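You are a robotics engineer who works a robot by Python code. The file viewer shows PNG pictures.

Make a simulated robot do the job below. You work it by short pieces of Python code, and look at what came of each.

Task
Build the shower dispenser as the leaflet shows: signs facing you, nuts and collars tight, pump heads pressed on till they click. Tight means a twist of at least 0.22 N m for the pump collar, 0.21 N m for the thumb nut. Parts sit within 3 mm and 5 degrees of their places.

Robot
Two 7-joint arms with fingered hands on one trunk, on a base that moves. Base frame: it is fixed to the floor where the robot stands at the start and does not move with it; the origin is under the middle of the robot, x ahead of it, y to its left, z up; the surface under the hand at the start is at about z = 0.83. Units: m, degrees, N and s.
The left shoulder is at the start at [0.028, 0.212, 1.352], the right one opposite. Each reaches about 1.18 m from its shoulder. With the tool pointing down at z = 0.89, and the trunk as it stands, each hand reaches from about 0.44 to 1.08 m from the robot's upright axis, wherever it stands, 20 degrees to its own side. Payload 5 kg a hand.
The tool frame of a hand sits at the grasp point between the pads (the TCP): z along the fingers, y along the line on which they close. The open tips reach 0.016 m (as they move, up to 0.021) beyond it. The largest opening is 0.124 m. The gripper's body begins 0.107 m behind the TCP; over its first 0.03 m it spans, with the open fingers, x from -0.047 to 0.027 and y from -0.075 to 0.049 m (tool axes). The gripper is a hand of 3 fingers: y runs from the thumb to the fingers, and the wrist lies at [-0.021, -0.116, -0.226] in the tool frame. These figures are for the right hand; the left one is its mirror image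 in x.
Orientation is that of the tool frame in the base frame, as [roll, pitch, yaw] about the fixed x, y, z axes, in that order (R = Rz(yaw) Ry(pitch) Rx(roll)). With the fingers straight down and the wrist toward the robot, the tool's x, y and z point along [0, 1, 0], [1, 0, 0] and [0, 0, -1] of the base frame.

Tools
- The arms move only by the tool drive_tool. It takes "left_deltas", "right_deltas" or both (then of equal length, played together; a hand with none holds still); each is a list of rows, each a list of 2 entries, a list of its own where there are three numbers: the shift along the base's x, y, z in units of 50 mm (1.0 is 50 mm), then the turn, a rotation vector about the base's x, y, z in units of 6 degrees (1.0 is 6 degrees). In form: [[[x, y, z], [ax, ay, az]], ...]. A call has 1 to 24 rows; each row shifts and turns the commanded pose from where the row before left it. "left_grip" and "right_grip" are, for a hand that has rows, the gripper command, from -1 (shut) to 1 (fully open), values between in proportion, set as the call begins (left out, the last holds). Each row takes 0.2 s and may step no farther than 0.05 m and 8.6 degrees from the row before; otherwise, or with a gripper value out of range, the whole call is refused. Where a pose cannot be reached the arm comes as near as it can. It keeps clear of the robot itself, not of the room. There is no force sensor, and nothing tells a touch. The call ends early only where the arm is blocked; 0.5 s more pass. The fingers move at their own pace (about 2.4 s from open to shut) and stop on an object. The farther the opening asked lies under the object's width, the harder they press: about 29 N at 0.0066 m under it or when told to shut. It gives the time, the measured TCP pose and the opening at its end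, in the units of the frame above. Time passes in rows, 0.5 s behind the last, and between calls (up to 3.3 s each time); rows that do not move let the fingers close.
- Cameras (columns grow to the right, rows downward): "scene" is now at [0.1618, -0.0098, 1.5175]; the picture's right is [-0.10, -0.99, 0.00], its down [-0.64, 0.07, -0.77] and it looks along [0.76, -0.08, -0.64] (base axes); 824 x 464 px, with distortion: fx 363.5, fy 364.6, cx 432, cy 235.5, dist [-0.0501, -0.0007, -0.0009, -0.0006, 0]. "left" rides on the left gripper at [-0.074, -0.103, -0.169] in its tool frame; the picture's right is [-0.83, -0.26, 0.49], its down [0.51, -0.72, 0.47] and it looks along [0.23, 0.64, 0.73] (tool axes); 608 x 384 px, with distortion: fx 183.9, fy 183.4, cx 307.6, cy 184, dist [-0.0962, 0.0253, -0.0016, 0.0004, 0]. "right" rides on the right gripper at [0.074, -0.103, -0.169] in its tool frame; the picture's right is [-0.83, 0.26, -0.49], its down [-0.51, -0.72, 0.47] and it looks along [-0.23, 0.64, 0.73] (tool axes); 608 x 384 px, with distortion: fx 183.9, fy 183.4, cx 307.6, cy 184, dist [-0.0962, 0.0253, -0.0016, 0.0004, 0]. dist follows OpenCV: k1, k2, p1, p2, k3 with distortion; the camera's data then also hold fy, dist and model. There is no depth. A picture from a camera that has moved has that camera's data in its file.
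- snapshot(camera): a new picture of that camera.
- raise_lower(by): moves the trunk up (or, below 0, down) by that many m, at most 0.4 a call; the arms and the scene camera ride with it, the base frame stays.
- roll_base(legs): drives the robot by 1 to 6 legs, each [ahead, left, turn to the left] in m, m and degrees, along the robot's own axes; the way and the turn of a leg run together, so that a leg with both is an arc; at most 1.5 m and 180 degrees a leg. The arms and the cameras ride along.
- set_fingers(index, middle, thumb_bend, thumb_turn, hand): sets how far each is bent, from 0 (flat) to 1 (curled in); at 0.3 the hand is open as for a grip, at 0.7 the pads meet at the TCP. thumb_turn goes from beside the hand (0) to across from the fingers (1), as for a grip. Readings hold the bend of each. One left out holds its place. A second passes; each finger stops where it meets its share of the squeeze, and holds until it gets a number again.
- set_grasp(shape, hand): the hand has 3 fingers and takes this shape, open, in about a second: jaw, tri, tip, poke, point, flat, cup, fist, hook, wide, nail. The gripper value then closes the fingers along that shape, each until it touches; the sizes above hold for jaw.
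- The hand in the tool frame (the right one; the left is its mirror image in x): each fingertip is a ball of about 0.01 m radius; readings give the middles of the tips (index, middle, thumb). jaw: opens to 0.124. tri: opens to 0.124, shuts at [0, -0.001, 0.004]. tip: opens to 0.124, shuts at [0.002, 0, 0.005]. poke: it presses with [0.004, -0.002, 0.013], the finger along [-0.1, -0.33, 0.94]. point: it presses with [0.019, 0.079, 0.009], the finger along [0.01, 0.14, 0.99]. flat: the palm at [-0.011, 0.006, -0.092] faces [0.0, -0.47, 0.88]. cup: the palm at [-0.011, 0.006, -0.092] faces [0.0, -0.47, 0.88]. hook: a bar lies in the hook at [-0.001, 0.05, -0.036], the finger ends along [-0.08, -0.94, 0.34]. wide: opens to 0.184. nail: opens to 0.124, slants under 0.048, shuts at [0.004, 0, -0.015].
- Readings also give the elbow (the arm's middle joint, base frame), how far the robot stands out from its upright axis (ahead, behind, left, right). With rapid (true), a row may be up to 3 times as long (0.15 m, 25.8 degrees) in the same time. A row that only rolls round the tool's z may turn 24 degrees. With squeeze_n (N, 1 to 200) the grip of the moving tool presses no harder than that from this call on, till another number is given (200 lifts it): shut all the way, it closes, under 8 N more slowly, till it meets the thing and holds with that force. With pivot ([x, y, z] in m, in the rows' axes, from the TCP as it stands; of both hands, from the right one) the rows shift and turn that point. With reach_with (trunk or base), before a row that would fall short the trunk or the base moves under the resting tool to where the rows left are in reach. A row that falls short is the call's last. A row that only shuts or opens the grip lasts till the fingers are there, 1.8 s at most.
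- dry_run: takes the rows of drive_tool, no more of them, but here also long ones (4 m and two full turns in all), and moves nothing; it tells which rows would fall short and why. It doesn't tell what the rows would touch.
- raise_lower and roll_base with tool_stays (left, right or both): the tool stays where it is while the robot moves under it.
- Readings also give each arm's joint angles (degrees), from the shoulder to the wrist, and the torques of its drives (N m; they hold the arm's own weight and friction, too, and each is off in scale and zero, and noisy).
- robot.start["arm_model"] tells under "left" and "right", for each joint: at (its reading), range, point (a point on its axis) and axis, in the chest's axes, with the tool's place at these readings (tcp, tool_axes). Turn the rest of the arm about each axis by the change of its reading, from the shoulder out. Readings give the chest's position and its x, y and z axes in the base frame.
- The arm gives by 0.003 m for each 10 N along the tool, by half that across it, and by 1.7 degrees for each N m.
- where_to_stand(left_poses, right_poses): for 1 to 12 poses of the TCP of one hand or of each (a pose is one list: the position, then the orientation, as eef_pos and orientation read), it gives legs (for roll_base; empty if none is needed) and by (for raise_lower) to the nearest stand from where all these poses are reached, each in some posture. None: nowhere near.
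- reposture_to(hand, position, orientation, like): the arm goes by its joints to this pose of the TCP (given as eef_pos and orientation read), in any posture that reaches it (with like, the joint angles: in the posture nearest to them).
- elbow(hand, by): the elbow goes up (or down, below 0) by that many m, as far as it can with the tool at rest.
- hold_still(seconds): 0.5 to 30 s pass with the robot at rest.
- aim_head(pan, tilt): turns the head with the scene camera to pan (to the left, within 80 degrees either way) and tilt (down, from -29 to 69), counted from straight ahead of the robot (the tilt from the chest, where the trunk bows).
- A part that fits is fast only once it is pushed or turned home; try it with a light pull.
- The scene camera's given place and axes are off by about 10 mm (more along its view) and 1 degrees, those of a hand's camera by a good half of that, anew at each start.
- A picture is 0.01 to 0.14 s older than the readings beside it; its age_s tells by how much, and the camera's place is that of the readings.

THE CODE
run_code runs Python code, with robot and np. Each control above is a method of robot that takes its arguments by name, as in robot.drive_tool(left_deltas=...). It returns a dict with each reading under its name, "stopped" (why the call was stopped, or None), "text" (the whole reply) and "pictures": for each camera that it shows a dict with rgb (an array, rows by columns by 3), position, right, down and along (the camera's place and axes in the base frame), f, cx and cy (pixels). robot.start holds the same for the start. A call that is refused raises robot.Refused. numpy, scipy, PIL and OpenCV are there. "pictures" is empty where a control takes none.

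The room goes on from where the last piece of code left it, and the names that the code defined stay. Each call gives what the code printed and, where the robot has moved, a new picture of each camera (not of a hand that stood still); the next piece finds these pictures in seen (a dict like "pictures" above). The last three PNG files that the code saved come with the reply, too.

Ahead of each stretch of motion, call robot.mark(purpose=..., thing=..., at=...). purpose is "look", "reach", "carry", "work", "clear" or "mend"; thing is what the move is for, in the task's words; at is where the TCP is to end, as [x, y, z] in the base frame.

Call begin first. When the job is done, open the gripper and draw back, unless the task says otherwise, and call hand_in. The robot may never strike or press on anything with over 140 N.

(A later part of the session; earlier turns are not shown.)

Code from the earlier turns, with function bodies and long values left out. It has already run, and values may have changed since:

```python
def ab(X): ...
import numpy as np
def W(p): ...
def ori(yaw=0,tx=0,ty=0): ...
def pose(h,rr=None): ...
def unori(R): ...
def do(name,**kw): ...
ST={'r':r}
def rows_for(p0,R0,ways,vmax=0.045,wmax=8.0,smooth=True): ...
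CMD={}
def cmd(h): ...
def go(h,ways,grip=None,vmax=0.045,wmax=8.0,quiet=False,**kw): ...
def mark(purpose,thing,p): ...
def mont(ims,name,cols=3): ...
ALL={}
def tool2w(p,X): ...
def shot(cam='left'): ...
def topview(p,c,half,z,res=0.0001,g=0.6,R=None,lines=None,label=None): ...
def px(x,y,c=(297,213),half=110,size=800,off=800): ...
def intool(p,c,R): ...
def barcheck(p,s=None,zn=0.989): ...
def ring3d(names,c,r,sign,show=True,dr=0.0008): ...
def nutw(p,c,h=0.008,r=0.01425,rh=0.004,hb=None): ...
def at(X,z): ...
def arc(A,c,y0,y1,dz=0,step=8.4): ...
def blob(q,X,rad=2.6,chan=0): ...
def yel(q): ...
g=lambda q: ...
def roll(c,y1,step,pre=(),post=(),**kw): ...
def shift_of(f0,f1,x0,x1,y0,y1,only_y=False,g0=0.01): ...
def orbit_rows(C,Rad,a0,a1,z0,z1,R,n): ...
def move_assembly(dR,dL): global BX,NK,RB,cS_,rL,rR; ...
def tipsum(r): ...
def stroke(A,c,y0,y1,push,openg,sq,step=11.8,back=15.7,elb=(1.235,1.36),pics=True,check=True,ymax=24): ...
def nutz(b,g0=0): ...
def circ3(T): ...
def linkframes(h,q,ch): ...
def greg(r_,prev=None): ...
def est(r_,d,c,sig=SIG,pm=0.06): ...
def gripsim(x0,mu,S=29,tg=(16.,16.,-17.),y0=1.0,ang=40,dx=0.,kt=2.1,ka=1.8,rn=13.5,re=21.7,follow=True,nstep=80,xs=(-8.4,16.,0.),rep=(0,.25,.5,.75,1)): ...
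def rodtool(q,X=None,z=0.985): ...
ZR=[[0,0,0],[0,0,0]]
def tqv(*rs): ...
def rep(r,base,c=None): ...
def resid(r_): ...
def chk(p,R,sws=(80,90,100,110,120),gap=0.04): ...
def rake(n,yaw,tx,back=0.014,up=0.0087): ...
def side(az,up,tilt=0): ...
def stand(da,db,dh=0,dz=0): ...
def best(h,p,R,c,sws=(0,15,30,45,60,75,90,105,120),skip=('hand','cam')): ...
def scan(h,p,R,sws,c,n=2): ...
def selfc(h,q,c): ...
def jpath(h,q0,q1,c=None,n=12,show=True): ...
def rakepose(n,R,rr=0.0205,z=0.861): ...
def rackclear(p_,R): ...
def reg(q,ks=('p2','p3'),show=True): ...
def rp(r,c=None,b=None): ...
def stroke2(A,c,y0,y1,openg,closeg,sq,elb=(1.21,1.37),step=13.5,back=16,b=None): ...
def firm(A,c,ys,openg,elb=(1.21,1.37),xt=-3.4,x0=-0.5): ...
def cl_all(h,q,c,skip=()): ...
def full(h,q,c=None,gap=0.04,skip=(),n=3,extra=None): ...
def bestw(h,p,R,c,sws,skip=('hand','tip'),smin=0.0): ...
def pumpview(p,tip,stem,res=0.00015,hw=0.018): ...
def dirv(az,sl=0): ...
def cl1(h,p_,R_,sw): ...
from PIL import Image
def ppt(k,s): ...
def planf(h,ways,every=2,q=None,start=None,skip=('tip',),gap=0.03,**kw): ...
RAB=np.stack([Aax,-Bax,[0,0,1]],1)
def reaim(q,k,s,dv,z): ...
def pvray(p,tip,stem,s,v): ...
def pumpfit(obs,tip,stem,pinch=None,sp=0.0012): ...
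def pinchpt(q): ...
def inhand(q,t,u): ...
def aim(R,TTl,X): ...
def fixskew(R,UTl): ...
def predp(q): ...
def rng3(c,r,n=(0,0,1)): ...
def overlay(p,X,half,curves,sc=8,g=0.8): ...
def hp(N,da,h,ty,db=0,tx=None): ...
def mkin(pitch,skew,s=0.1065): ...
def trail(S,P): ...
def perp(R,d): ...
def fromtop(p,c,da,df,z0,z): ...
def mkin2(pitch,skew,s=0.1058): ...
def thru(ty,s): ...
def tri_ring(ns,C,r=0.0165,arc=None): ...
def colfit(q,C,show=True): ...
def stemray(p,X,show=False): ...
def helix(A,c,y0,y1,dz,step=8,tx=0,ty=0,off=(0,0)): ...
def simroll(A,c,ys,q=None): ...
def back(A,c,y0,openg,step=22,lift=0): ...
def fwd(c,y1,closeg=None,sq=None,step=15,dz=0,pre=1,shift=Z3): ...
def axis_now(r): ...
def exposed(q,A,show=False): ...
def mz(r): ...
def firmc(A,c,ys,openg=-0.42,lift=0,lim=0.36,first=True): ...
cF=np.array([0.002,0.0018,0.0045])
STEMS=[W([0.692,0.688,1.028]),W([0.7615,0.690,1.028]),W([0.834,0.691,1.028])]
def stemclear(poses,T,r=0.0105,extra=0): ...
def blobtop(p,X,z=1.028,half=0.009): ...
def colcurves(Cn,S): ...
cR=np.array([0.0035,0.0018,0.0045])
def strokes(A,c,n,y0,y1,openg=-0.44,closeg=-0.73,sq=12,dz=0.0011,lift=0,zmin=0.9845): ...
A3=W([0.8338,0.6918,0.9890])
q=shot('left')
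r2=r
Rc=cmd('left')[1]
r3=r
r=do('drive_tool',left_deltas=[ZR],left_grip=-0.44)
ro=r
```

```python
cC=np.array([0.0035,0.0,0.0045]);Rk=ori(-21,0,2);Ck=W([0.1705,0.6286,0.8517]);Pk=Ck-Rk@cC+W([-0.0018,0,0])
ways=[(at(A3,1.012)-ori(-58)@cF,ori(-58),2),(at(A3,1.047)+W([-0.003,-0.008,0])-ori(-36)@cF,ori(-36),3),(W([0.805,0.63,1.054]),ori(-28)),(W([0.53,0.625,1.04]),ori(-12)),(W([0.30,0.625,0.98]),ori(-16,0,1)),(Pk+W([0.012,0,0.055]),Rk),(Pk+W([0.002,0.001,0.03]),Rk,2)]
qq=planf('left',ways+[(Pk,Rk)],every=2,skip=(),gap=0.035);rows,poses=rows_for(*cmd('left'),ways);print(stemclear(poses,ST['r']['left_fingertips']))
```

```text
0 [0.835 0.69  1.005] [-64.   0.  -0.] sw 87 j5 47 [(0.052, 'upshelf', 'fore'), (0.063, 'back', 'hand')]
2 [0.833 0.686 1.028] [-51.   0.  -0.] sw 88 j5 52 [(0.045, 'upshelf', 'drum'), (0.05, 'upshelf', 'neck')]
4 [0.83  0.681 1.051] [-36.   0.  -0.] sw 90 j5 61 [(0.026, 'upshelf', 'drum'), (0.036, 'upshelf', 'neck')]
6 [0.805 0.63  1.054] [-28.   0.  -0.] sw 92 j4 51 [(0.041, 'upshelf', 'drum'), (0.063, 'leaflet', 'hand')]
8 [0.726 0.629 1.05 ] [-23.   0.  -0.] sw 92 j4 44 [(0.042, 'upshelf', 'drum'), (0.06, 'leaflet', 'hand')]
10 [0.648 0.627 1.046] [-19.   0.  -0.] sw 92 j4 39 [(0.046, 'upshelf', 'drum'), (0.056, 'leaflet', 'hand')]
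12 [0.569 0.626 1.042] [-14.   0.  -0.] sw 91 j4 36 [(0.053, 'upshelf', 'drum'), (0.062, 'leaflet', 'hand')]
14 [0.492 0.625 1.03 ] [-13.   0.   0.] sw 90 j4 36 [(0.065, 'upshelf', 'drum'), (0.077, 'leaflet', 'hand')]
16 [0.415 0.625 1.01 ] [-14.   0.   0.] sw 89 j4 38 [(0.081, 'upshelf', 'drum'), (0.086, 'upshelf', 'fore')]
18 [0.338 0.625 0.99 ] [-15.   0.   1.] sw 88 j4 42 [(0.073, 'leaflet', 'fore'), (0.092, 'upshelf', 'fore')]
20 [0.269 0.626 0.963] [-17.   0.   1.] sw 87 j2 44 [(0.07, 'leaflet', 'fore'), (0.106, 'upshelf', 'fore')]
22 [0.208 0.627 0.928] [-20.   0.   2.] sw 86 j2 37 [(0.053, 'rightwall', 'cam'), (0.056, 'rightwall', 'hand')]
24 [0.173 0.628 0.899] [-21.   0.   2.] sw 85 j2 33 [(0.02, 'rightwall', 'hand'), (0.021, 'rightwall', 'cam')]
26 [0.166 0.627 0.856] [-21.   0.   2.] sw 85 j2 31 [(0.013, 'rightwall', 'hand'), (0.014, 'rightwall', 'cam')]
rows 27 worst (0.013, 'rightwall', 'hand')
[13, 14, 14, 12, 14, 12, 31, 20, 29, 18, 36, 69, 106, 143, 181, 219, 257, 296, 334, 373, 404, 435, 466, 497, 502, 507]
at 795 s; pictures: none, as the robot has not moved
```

```python
ways[3]=(W([0.53,0.625,1.035]),ori(-12));ways[4]=(W([0.31,0.625,0.985]),ori(-16,0,1))
mark('reach','pump collar',Pk)
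r=go('left',ways[:-1]+[(Pk+W([0.003,0.001,0.03]),Rk,1)],grip=-0.42,vmax=0.048)
q=shot('left');c1=colfit(q,at(Ck,0.8528));print(tipsum(r)[1].round(1).tolist())
Tw=tool2w(q,np.array(r['left_fingertips']));print([(ab(t_-c1)*1000).round(1) for t_ in Tw])
Image.fromarray(topview(q,at(Ck,0.8528),(0.045,0.045),0.8525,res=0.00012,R=RAB,lines=[rng3(at(t_,0.8525),0.0095) for t_ in Tw])).save('/tmp/t.png')
```

```text
t 800.1 stop None | left tcp [0.1658 0.6285 0.8849] ori [-20.5  -0.5   2. ] gap 0.0355 sw 85 q [ 85.2   8.9 -95.7  83.8  39.  -58.7  66.6] tq [42.73, -5.88, 20.08, 5.36, -1.07, 0.32, 0.42] (0.01, 'rightwall', 'cam')
   err mm [-2.8  0.1 -1.4] deg [-0.47 -0.18  0.52]
L219 hole [0.1676 0.6288 0.8528] 4.8 1.28 tool [ 3.4  0.  31.8]
[[-8.5, 27.7, 5.2], [15.1, 27.6, 4.8], [-0.1, -28.2, 4.2]]
[array([-19.8,  21.9,  27.3]), array([ 2.3, 30. , 26.8]), array([  7.6, -27.6,  27.4])]
at 800 s; pictures: scene, left, t.png
```

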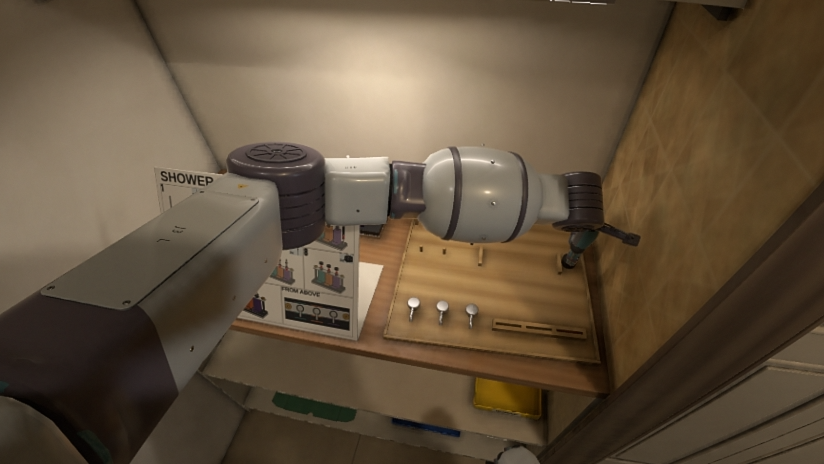

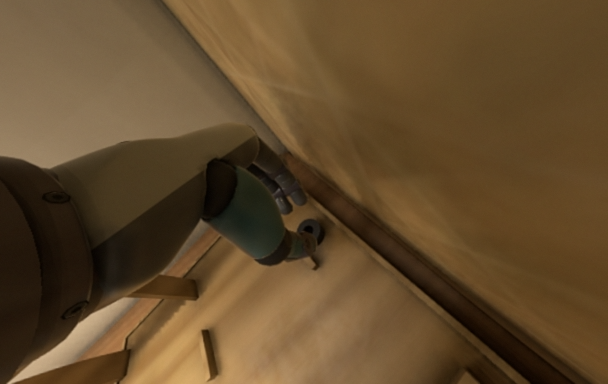

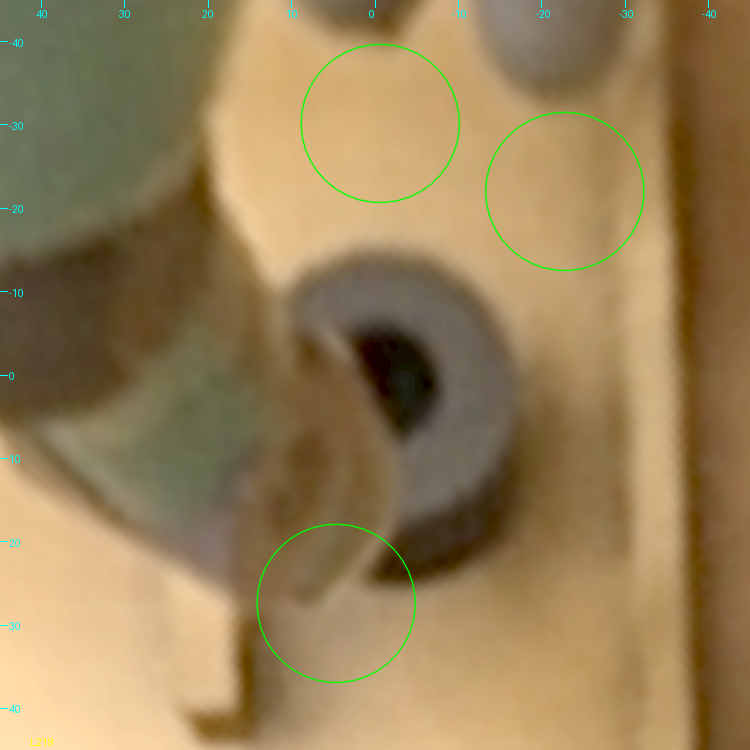

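```python
Pk=W([0.1665+0.0022,0.6278+0.0005,0.8562+0.0012])
r=go('left',[(Pk+[0,0,0.008],Rk,2),(Pk,Rk,2)])
q=shot('left');print('ball z',tool2w(q,np.array(r['left_fingertips']))[:,2].round(4),est(r,resid(r),cC),tipsum(r)[1].round(1).tolist())
Image.fromarray(topview(q,at(Ck,0.8528),(0.045,0.045),0.8525,res=0.00012,R=RAB)).save('/tmp/t.png')
```

```text
t 801.2 stop None | left tcp [0.1664 0.6272 0.8544] ori [-20.5  -0.4   2. ] gap 0.0355 sw 84 q [ 82.9   8.4 -96.1  81.9  36.9 -57.1  66.6] tq [43.03, -6.38, 20.55, 5.11, -0.94, 0.3, 0.41] (0.01, 'rightwall', 'cam')
   err mm [-2.3 -1.1 -3. ] deg [-0.37 -0.14  0.51]
ball z [0.8492 0.8487 0.8493] F tool [ 0.8 -0.  -1.7] Mz cw -0.03 +-0.08 chi 8.2 [[-8.5, 27.7, 5.2], [15.1, 27.6, 4.8], [-0.1, -28.2, 4.2]]
at 801 s; pictures: scene, left, t.png
```

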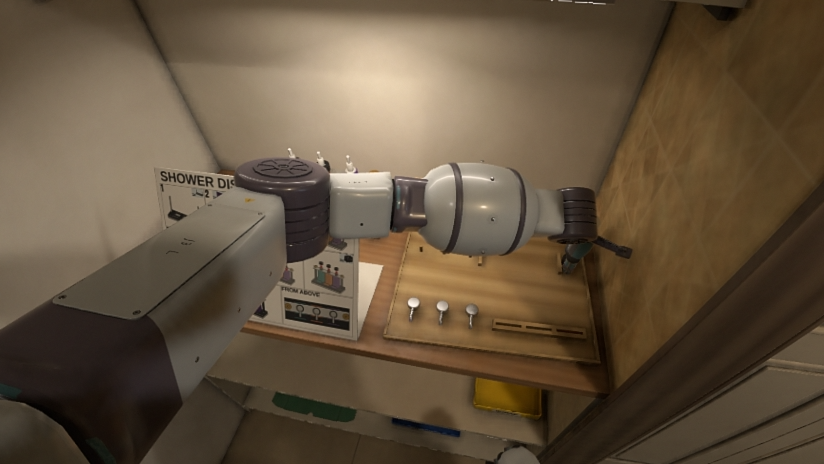

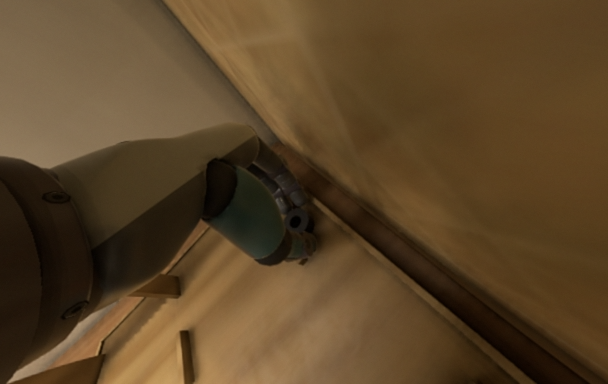

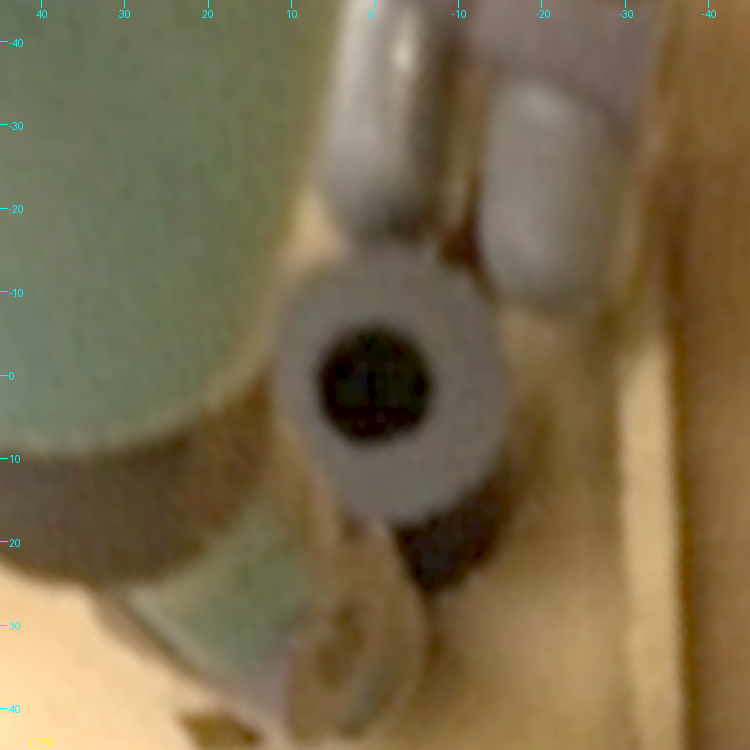

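```python
P1=Pk+W([0,0,0.0005])
r=do('drive_tool',left_deltas=[[((P1-Pk)/0.05).tolist(),[0,0,0]],ZR,ZR],left_grip=-0.8,squeeze_n=12);CMD['left']=type(CMD['left'])((P1,Rk))
T=rp(r);q=shot('left');QK=q;c1=colfit(q,at(Ck,0.8528));aK=q['pose'][1].T@np.array([0,0,-1.]);print(aK,T[:,2])
mont([topview(ALL[n],STEMS[0],(0.018,0.018),z,res=0.0001,R=RAB,label='%s z%.3f'%(n,z)) for z in (1.028,0.9895) for n in ('L206','L207','L208','L218')],'/tmp/m.png',4)
```

```text
t 802.6 yaw -20 tips x [-8.  16.2  0.2] y [ 22.   22.8 -22.3] (array([4.8, 1.5]), 24.2) z 0.8548 off [-2.3 -0.8 -3.1] | F tool [ 0.5 -0.2 -0.9] Mz cw 0.02 +-0.08 chi 10.1 elb 1.18
L221 hole [0.1704 0.6293 0.8528] 7.0 1.59 tool [4.1 1.  1.3]
[ 0.0377 -0.0109  0.9992] [4.9 5.2 2.7]
at 803 s; pictures: scene, left, m.png
```

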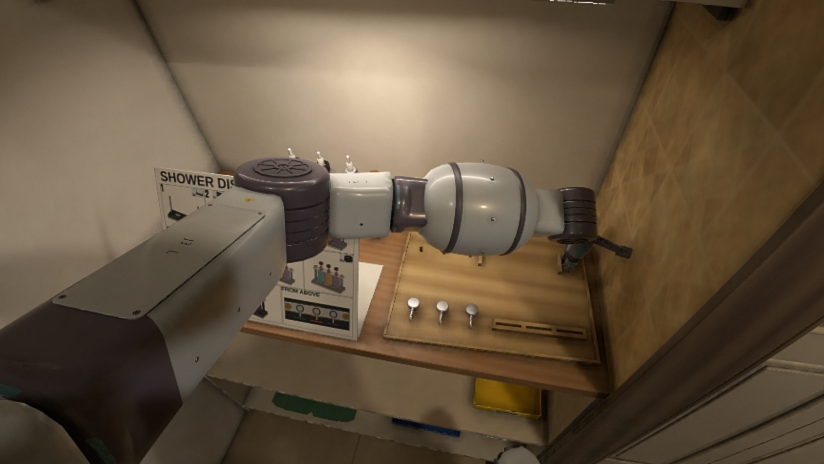

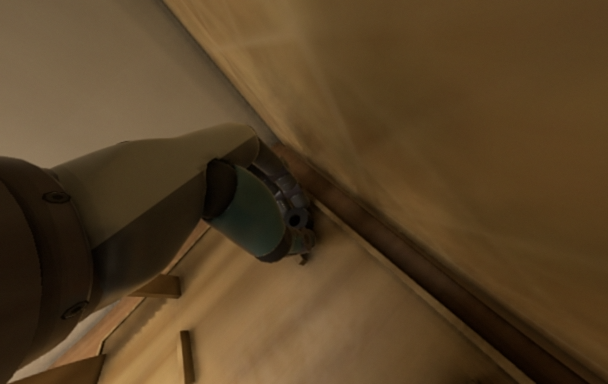

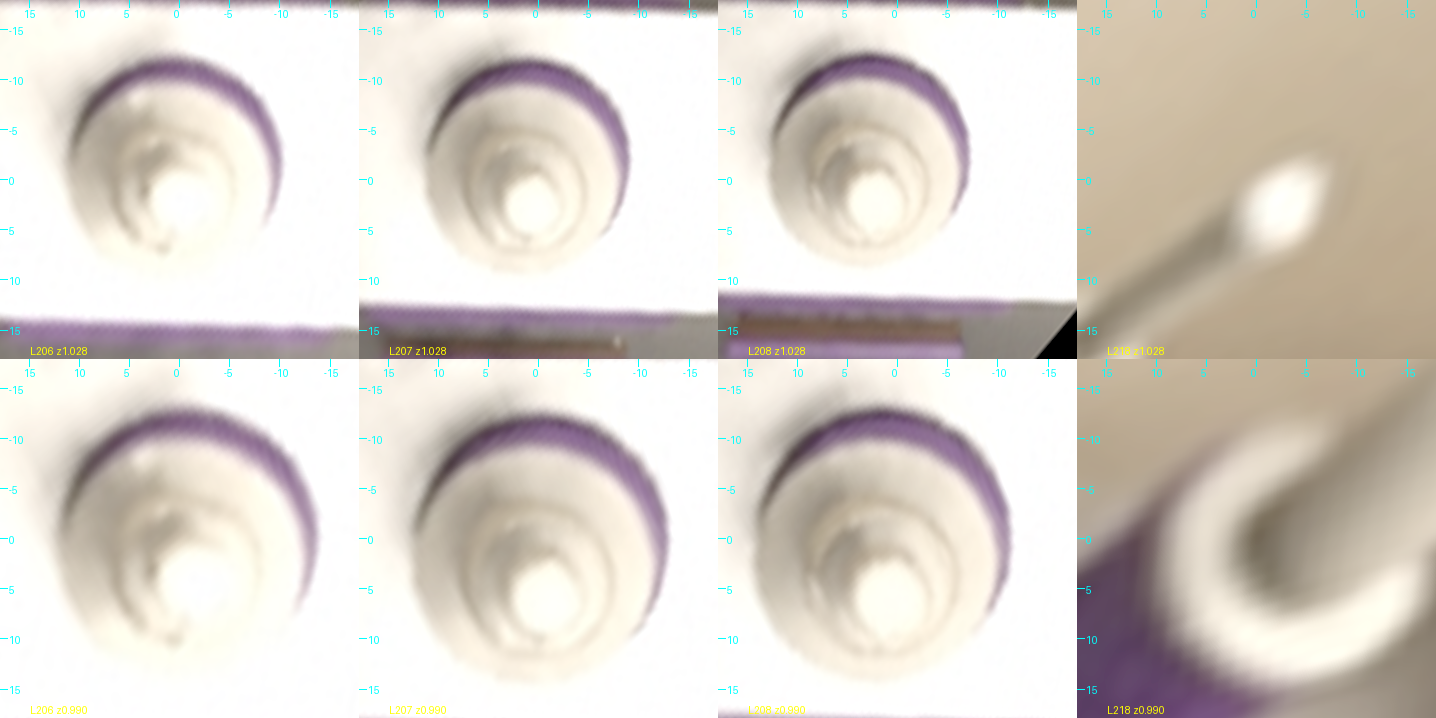

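```python
cK=np.array([0.0044,0.0012,0.0015]);S1=W([0.6921,0.6861,1.028]);Rp=ori(58,-0.3,2);Pp=S1+[0,0,0.0138+0.0095]-Rp@cK+W([0.0015,0.0015,0])
ways=[(P1+W([-0.0005,0,0.008]),Rk,1),(P1+W([0.001,0,0.035]),Rk,1),(W([0.23,0.628,0.95]),ori(-15,0,2)),(W([0.42,0.63,1.015]),ori(15,0,2)),(W([0.64,0.655,1.053]),ori(50,0,2)),(Pp,Rp,3)]
qq=planf('left',ways,every=3,skip=());rows,poses=rows_for(*cmd('left'),ways);print(stemclear(poses,ST['r']['left_fingertips']))
```

```text
0 [0.168 0.628 0.866] [-21.   0.   2.] sw 84 j2 32 [(0.016, 'rightwall', 'cam'), (0.016, 'rightwall', 'hand')]
3 [0.23  0.628 0.95 ] [-15.   0.   2.] sw 85 j2 39 [(0.065, 'rightwall', 'cam'), (0.079, 'leaflet', 'fore')]
6 [0.344 0.629 0.989] [3. 0. 2.] sw 85 j6 38 [(0.074, 'leaflet', 'fore'), (0.091, 'rack', 'tip')]
9 [0.464 0.635 1.023] [22.  0.  2.] sw 85 j6 28 [(0.074, 'upshelf', 'drum'), (0.085, 'upshelf', 'fore')]
12 [0.596 0.65  1.045] [43.  0.  2.] sw 85 j6 20 [(0.038, 'upshelf', 'drum'), (0.06, 'upshelf', 'neck')]
15 [0.674 0.679 1.053] [55. -0.  2.] sw 85 j6 18 [(0.02, 'upshelf', 'drum'), (0.03, 'upshelf', 'neck')]
16 [0.69  0.691 1.053] [58. -0.  2.] sw 85 j6 18 [(0.02, 'upshelf', 'drum'), (0.028, 'upshelf', 'neck')]
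rows 17 worst (0.016, 'rightwall', 'cam')
[504, 503, 471, 440, 399, 359, 319, 279, 240, 194, 149, 105, 62, 28, 13, 7, 16]
at 803 s; pictures: none, as the robot has not moved
```

```python
mark('carry','pump collar',Pp)
r=go('left',ways);T=rp(r)
q=shot('left');s_=shot('scene');Cn=tool2w(q,cK);print(ab(Cn-S1)*1000)
cv=colcurves(Cn,S1);mont([overlay(q,S1,36,cv,9),overlay(s_,S1,27,cv,12)],'/tmp/m.png',2)
```

```text
t 806.7 stop None | left tcp [0.6872 0.6898 1.0504] ori [58.5 -0.8  2.3] gap 0.0251 sw 85 q [ 92.   43.3 -83.1  94.   44.4 -97.2 103.7] tq [41.1, 0.12, 21.02, 3.24, -1.35, -0.33, 0.38] (0.024, 'upshelf', 'wrist')
   err mm [-3.  -0.8 -2.5] deg [-0.52  0.27  0.53]
t 806.7 yaw 59 tips x [-8.3 14.5  0.2] y [ 21.2  22.6 -22.3] (array([4.4, 1.1]), 23.8) z 1.0504 off [-3.  -0.8 -2.5] | F tool [-0.6 -1.  -0.6] Mz cw 0.01 +-0.08 chi 1.3 elb 1.28
[ 0.4802  0.8091 19.4547]
at 807 s; pictures: scene, left, m.png
```

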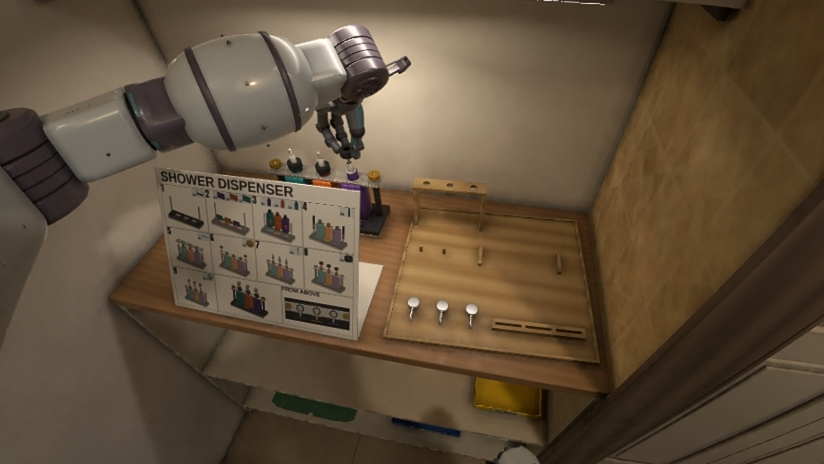

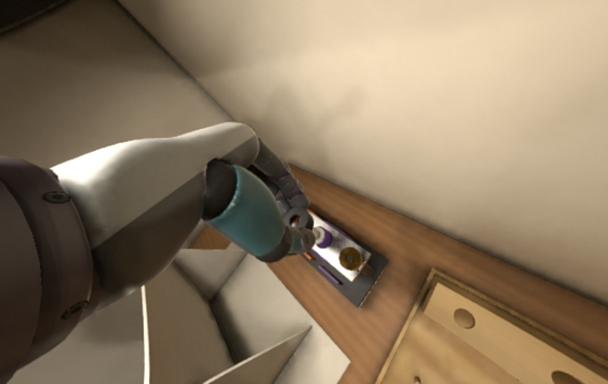

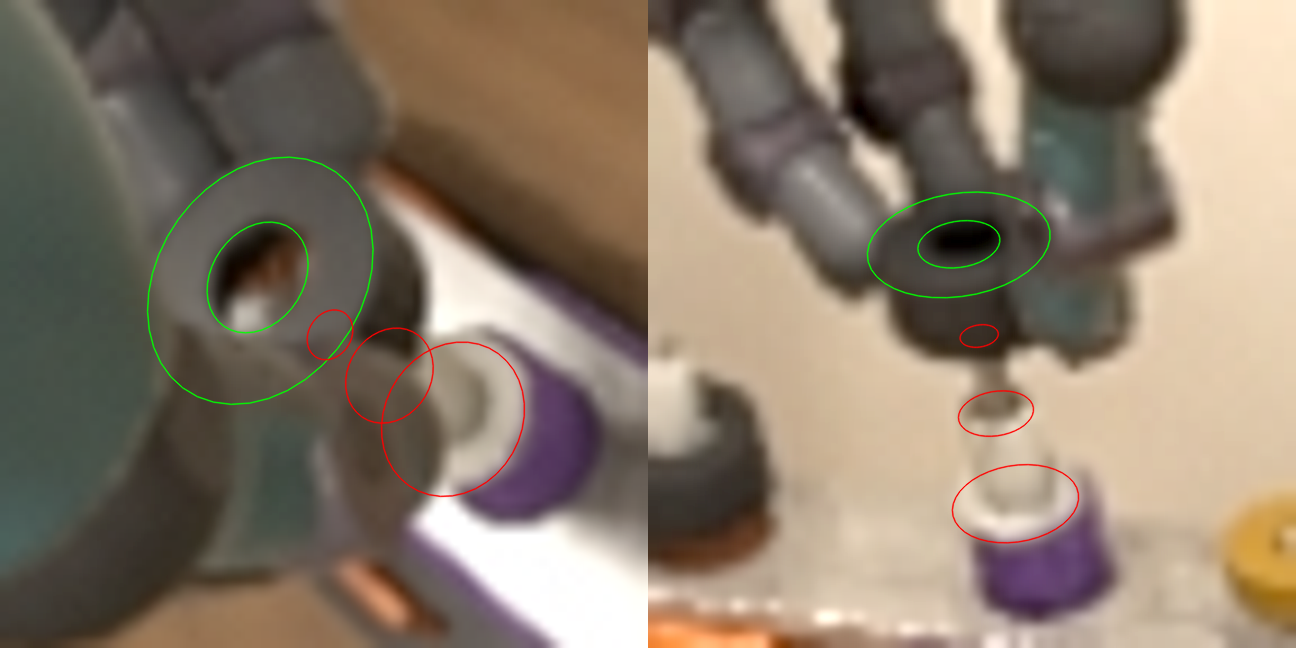

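```python
d_=W([0,-0.0003,0]);P2=Pp+d_
mark('work','pump collar',at(P2,1.003))
r=go('left',[(at(P2,1.024),Rp,3),(at(P2,1.011),Rp,3),(at(P2+W([-0.0005,0.001,0]),1.003),Rp,3)]);T=rp(r);print(T[:,2])
q=shot('left');s_=shot('scene');Cn=tool2w(q,cK);print('top',ab(Cn))
cv=[(rng3(Cn,0.0074),(0,255,0)),(rng3(Cn,0.0165),(0,255,0)),(rng3(Cn-[0,0,0.0138],0.0165),(0,255,255)),(rng3(S1,0.0035),(255,0,0)),(rng3(at(S1,1.0105),0.007),(255,0,0))]
mont([overlay(q,Cn,27,cv,12),overlay(s_,Cn,27,cv,12),exposed(q,Cn)],'/tmp/m.png',3)
```

```text
t 809.1 stop None | left tcp [0.6868 0.6894 1.004 ] ori [58.6 -0.8  2.4] gap 0.0266 sw 86 q [ 89.2  42.8 -84.5  92.8  42.3 -94.4 105.6] tq [36.76, 1.52, 18.23, 3.07, -0.56, -0.45, 0.25] (0.064, 'upshelf', 'fore')
   err mm [-3.  -1.9  1. ] deg [-0.6   0.21  0.63]
t 809.1 yaw 59 tips x [-8.7 15.4  0.2] y [ 21.   22.7 -22.3] (array([4.8, 1.2]), 24.0) z 1.0040 off [-3.  -1.9  1. ] | F tool [ 0.4 -0.9  4.9] Mz cw 0.04 +-0.08 chi 2.7 elb 1.26
[3.8 4.9 2.7]
top [0.6924 0.6854 1.0024]
at 809 s; pictures: scene, left, m.png
```

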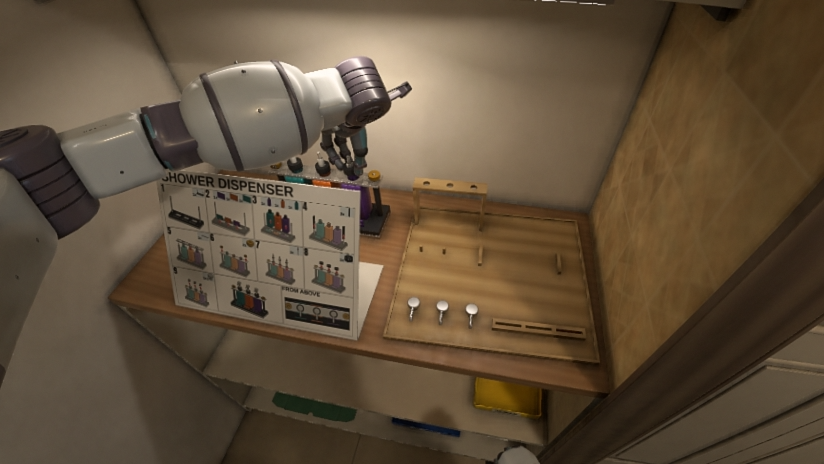

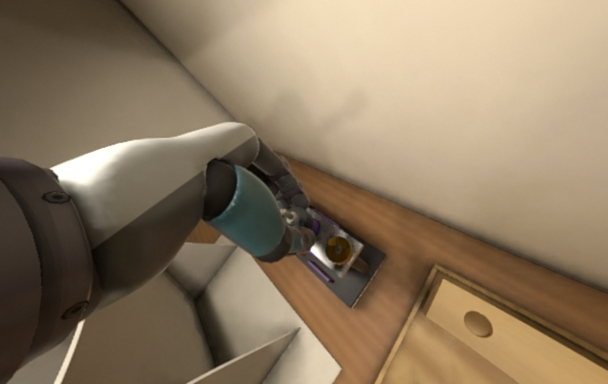

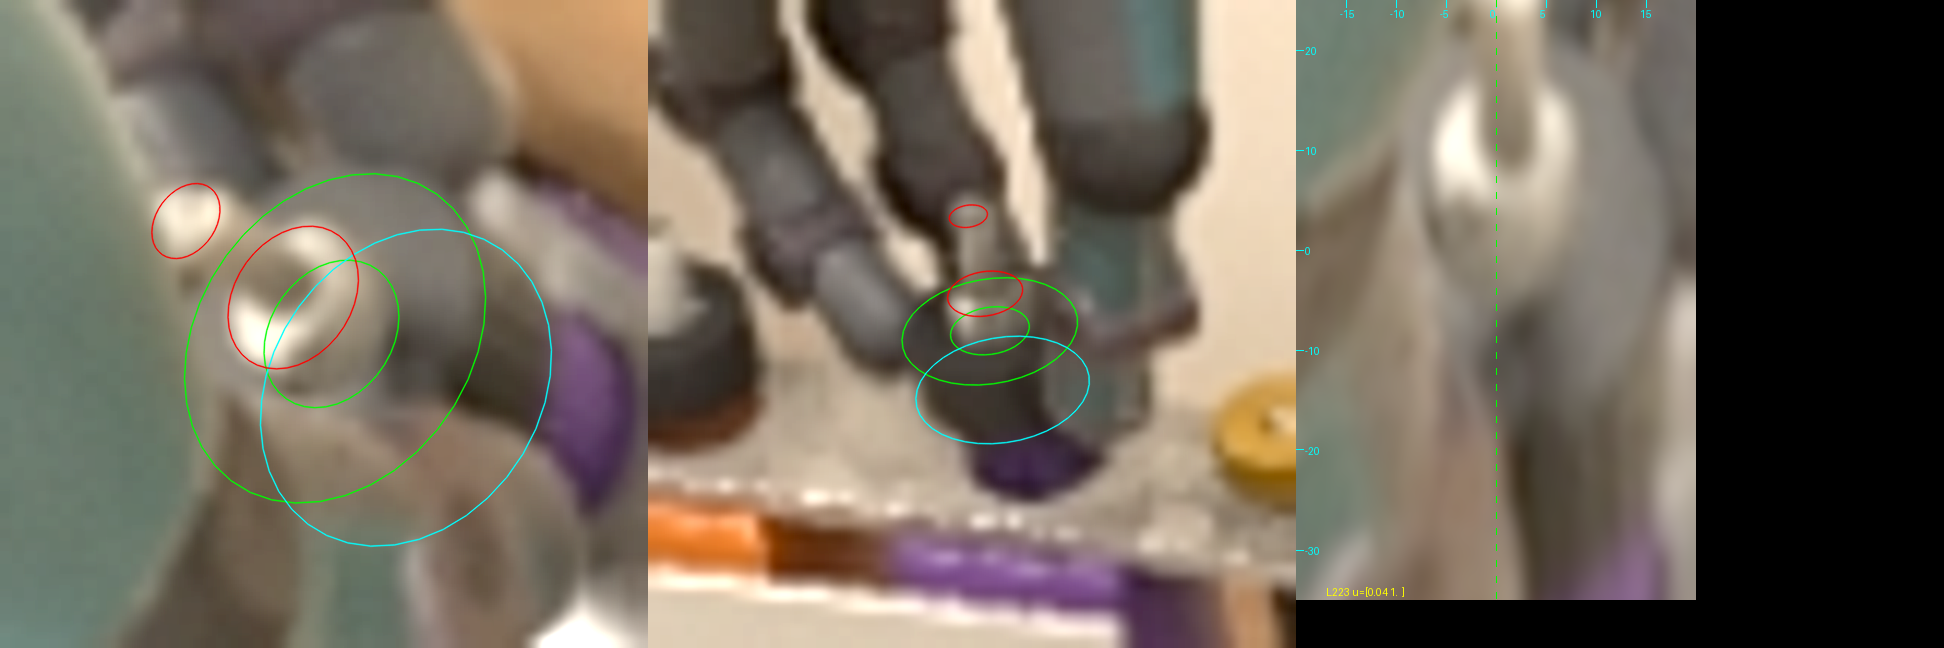

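```python
pc,Rc=cmd('left');Ac=pc+Rc@cK+W([-0.0012,0.002,-0.001])
w=[(Ac-Rc@cK,Rc,1)]+helix(Ac,cK,58,-70,-0.6,8,-0.3,2,off=(-0.5,-0.5))
qq=planf('left',w,every=30,skip=())
r=go('left',w,quiet=True,wmax=8.5);T=rp(r);ra=r;print(ab(axis_now(r)).round(4));qa=shot('left')
pc,Rc=cmd('left');r=go('left',[(pc+[0,0,0.0095],Rc,2)],quiet=True);T=rp(r);print(T[:,2],est(r,tqv(r)-tqv(ra),cK));qb=shot('left')
A1=axis_now(ra);mont([exposed(qa,A1),exposed(qb,A1)],'/tmp/m.png',4)
```

```text
0 [0.689 0.693 1.002] [58. -0.  2.] sw 86 j6 22 [(0.065, 'upshelf', 'fore'), (0.067, 'leaflet', 'fore')]
16 [0.691 0.685 1.001] [-70.  -0.   2.] sw 84 j6 50 [(0.051, 'upshelf', 'fore'), (0.067, 'leaflet', 'fore')]
rows 17 worst (0.051, 'upshelf', 'fore')
t 813.0 yaw -70 tips x [-8.  15.2  0.2] y [ 21.   21.7 -22.3] (array([4.2, 0.9]), 23.5) z 1.0032 off [-0.8 -1.5  1.8] | F tool [-2.4  3.1  4.8] Mz cw 0.17 +-0.08 chi 10.3 elb 1.27
[0.6907 0.6879 0.9986]
t 813.9 yaw -69 tips x [-7.  14.8  0.2] y [ 21.6  23.3 -22.3] (array([5.6, 1.1]), 24.0) z 1.0073 off [-0.4  0.2 -3.6] | F tool [-1.9  3.5 -6.5] Mz cw -0.03 +-0.08 chi 11.9 elb 1.27
[5.3 5.4 2.7] F tool [  0.6   0.7 -11.2] Mz cw -0.18 +-0.08 chi 3.4
at 814 s; pictures: scene, left, m.png
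```

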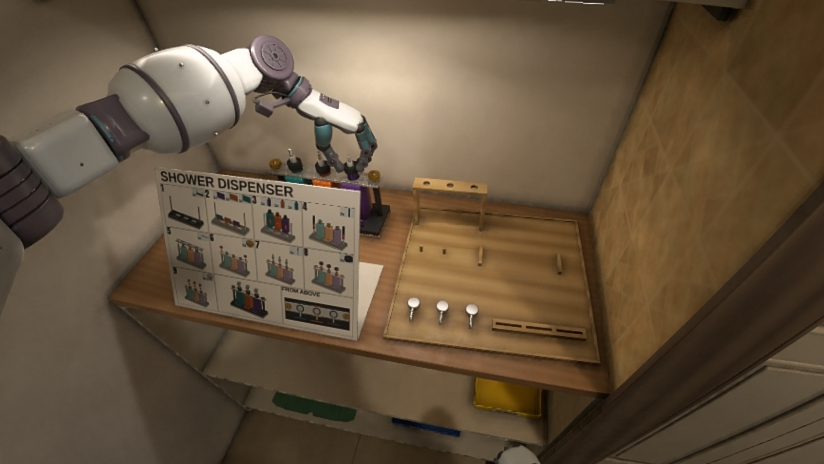

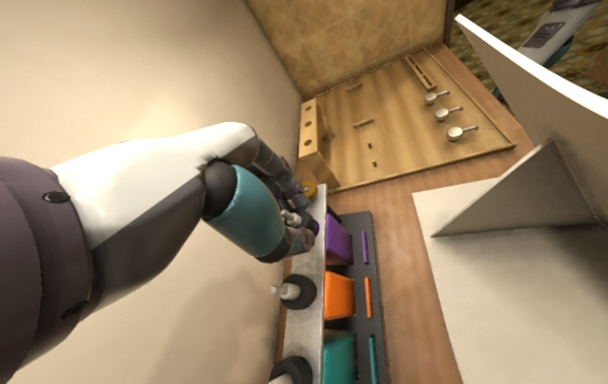

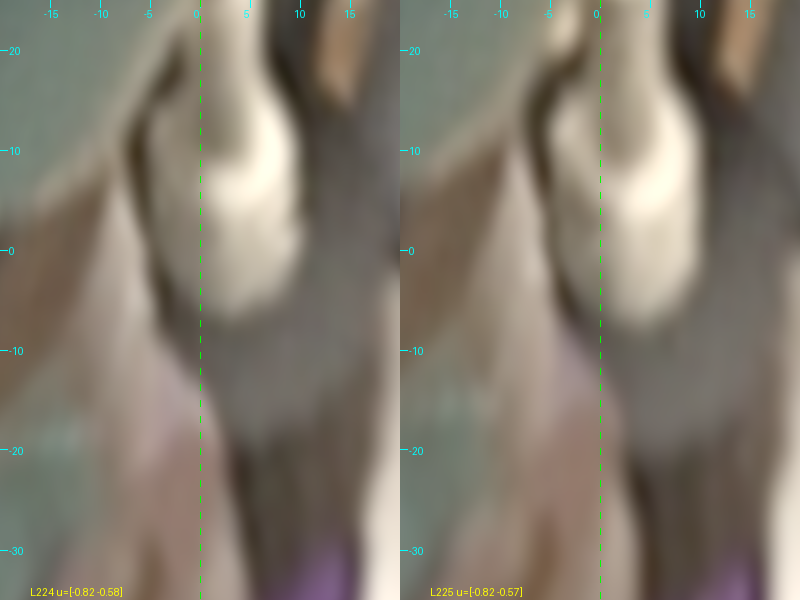

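```python
A1=strokes(W([0.6922,0.6890,0.9990]),cR,4,68,-78)
```

```text
t 819.4 yaw -77 tips x [-9.1 16.   0. ] y [ 22.3  22.2 -23.5] (array([3.4, 1. ]), 24.7) z 1.0002 off [-0.5  0.2 -2.2] | F tool [-2.   2.4 -2.9] Mz cw 0.12 +-0.08 chi 6.2 elb 1.27
     axis [0.6924 0.689  0.9957] lag 0.90 cl 0.045
t 826.7 yaw -77 tips x [-9.1 15.8  1.2] y [ 21.1  22.4 -23.3] (array([4.4, 0.8]), 24.4) z 1.0003 off [-3.2  0.2 -1. ] | F tool [-1.9  3.2 -2.8] Mz cw 0.17 +-0.08 chi 8.2 elb 1.26
     axis [0.6902 0.6899 0.9958] lag 0.80 cl 0.043
t 833.2 yaw -77 tips x [-8.8 15.5  0.5] y [ 22.6  22.4 -22.6] (array([3.2, 1.5]), 24.3) z 0.9980 off [-1.8 -1.7 -2.2] | F tool [-2.   2.2 -1.4] Mz cw 0.04 +-0.08 chi 11.4 elb 1.27
     axis [0.6906 0.687  0.9935] lag 0.60 cl 0.045
t 838.7 yaw -77 tips x [-8.7 14.9  0.1] y [ 22.1  21.7 -22.4] (array([2.7, 1.2]), 23.8) z 0.9970 off [-1.  -2.  -2.1] | F tool [-1.7  2.7 -1.5] Mz cw 0.03 +-0.08 chi 6.5 elb 1.26
     axis [0.6916 0.6861 0.9925] lag 0.70 cl 0.045
at 839 s; pictures: scene, left, m.png
```

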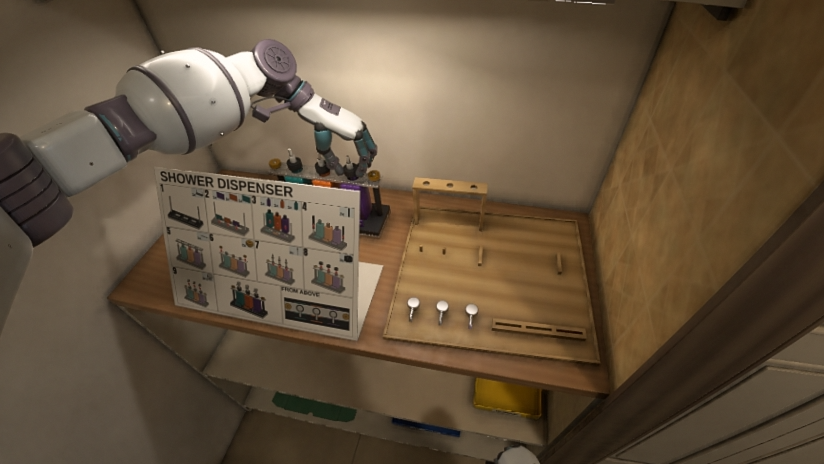

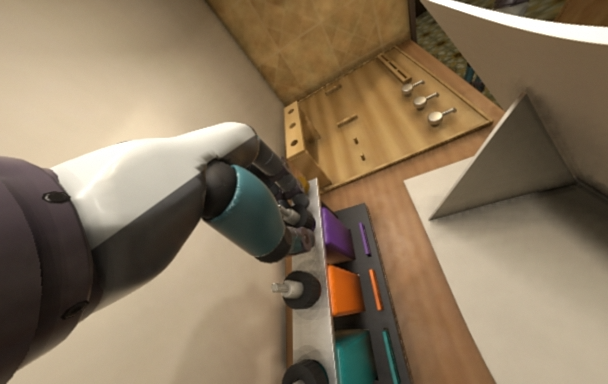

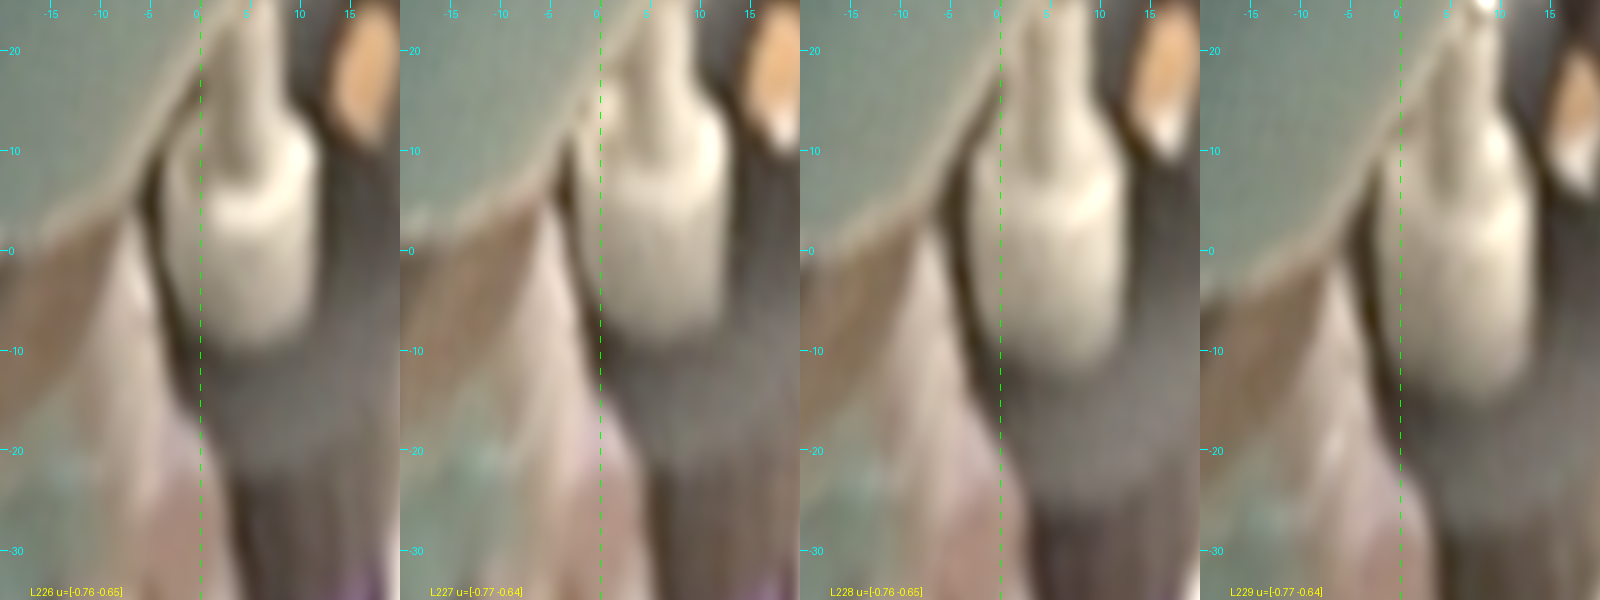

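```python
A1=strokes(A1+[0,0,-0.001],cR,3,46,-78,dz=0.001)
```

```text
t 843.8 yaw -77 tips x [-10.   16.2  -0.2] y [ 22.1  22.  -22.9] (array([3. , 1.4]), 24.5) z 0.9953 off [-2.4 -2.  -1.8] | F tool [-1.6  1.4 -5.4] Mz cw 0.10 +-0.08 chi 8.8 elb 1.23
     axis [0.69   0.6864 0.9908] lag 0.80 cl 0.048
t 848.4 yaw -77 tips x [-9.  15.3  0.5] y [ 23.6  20.7 -22.8] (array([0.7, 1.4]), 24.2) z 0.9930 off [-2.9 -0.9 -3.1] | F tool [-4.1  0.6 -4.1] Mz cw 0.07 +-0.08 chi 20.1 elb 1.20
     axis [0.689  0.6853 0.9885] lag 0.60 cl 0.054
   elbow -> 1.3278
t 856.7 yaw -77 tips x [-7.9 15.7 -1.2] y [ 21.1  22.6 -23.4] (array([5.3, 0.3]), 24.6) z 0.9943 off [-2.5 -0.5 -0.8] | F tool [-2.3  2.9 -3.6] Mz cw 0.09 +-0.08 chi 6.1 elb 1.28
     axis [0.6916 0.69   0.9898] lag 0.70 cl 0.026
at 857 s; pictures: scene, left, m.png
```

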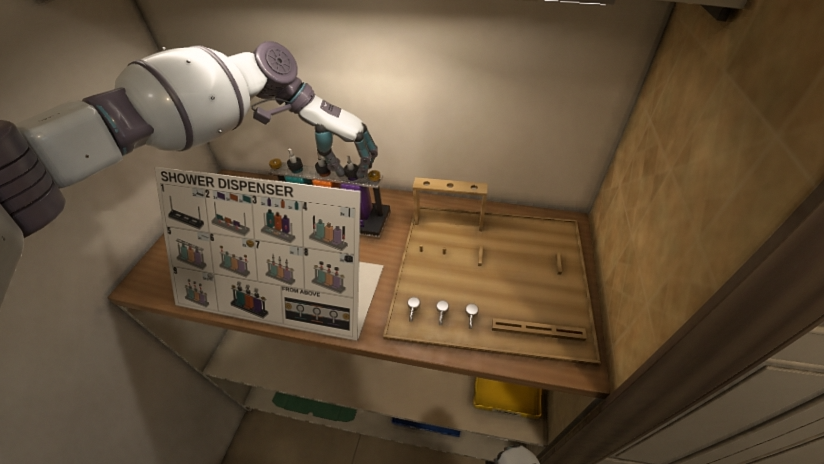

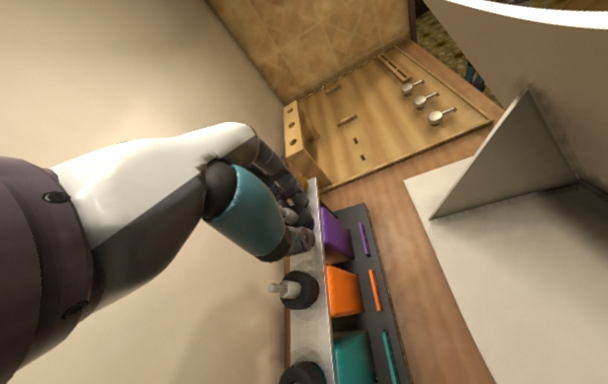

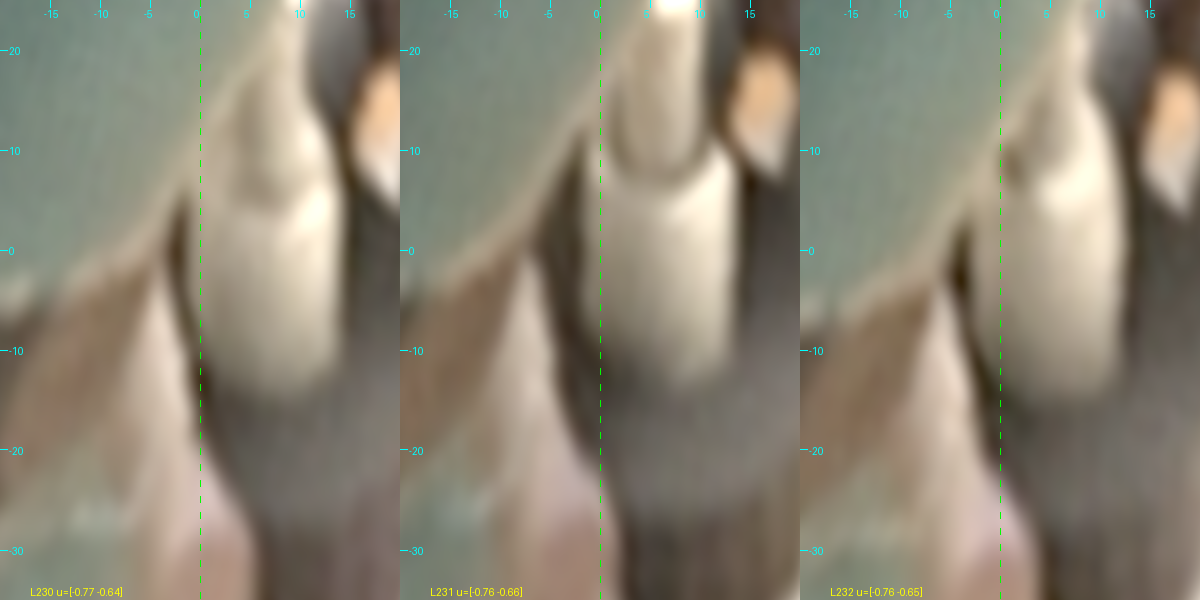

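```python
A1=W([0.6925,0.6886,0.9885])
firmc(A1,cF,(56,5,-20,-44,-66),openg=-0.44)
q=shot('left');Image.fromarray(exposed(q,A1)).save('/tmp/m.png')
```

```text
t 861.8 yaw 6 tips x [-8.4 15.8 -1.5] y [ 21.6  20.2 -22.3] (array([2.5, 0.8]), 23.5) z 0.9916 off [-2.4 -2.5 -1.4] | F tool [-0.1 -0.4 -1.4] Mz cw 0.00 +-0.08 chi 2.3 elb 1.28
     axis [0.6905 0.6851 0.9871] lag 0.80 mz 0.0
t 862.6 yaw -19 tips x [-8.4 15.8 -0.4] y [ 21.6  20.2 -21.5] (array([2.6, 1.3]), 23.0) z 0.9911 off [-2.7 -0.8 -1.9] | F tool [-0.1  0.5 -0.6] Mz cw 0.08 +-0.09 chi 4.0 elb 1.28
     axis [0.6905 0.6875 0.9866] lag 1.10 mz 0.08
t 863.5 yaw -43 tips x [-9.1 16.2 -4.9] y [ 23.3  18.6 -21.9] (array([-0.1,  1.3]), 23.7) z 0.9920 off [-1.   0.1 -1. ] | F tool [-3.9  0.4 -1.3] Mz cw 0.48 +-0.09 chi 14.6 elb 1.28
     axis [0.6903 0.687  0.9875] lag 1.20 mz 0.48
stop
at 864 s; pictures: scene, left, m.png
```

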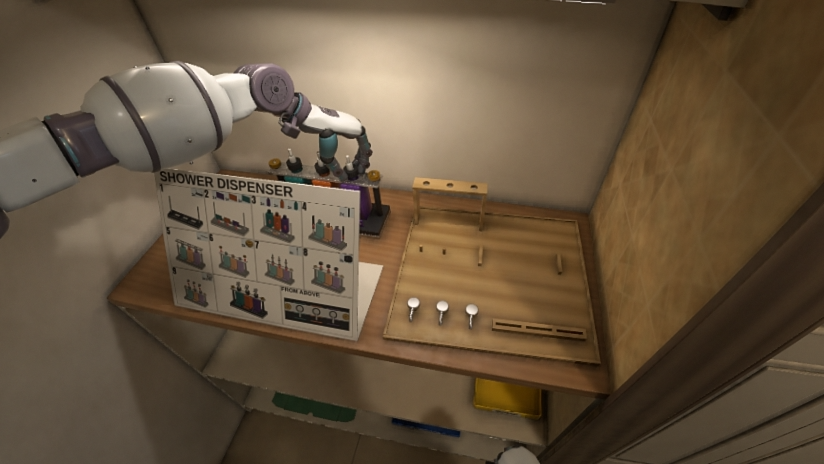

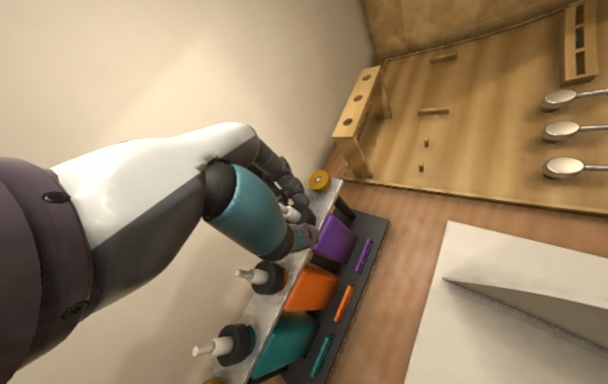

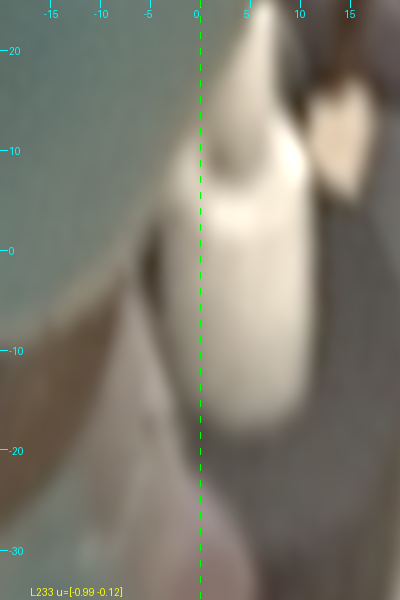

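```python
import inspect
print(ST['r']['left_opening'] if 'left_opening' in ST['r'] else [k for k in ST['r'].keys()])
r0=ST['r'];rp(r0)
mark('work','pump collar',cmd('left')[0])
rc=fwd(cF,-55,step=11,pre=0);rp(rc);print(unori(pose('left')[1]))
```

```text
['stopped', 'text', 'clock', 'left_eef_pos', 'left_orientation', 'left_finger_gap', 'left_shape', 'left_bend', 'left_fingertips', 'left_joint angles', 'left_joint torques', 'left_elbow', 'right_eef_pos', 'right_orientation', 'right_finger_gap', 'right_shape', 'right_bend', 'right_fingertips', 'right_joint angles', 'right_joint torques', 'right_elbow', "left joints allow a turn about the tool's z of", 'trunk travel left (down, up)', 'robot x, y, heading', 'stands out', 'chest position', 'chest axes', 'head pan, tilt', 'pictures']
t 863.5 yaw -43 tips x [-9.1 16.2 -4.9] y [ 23.3  18.6 -21.9] (array([-0.1,  1.3]), 23.7) z 0.9920 off [-1.   0.1 -1. ] | F tool [-3.9  0.4 -1.3] Mz cw 0.48 +-0.09 chi 14.6 elb 1.28
t 864.5 yaw -54 tips x [-10.   17.1  -6. ] y [ 22.   20.3 -21.5] (array([2.3, 1.2]), 24.2) z 0.9911 off [-1.8 -1.  -1.9] | F tool [-2.7  1.4 -1.8] Mz cw 0.47 +-0.09 chi 17.0 elb 1.27
[-53.5017  -1.      -0.1   ]
at 864 s; pictures: scene, left
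```

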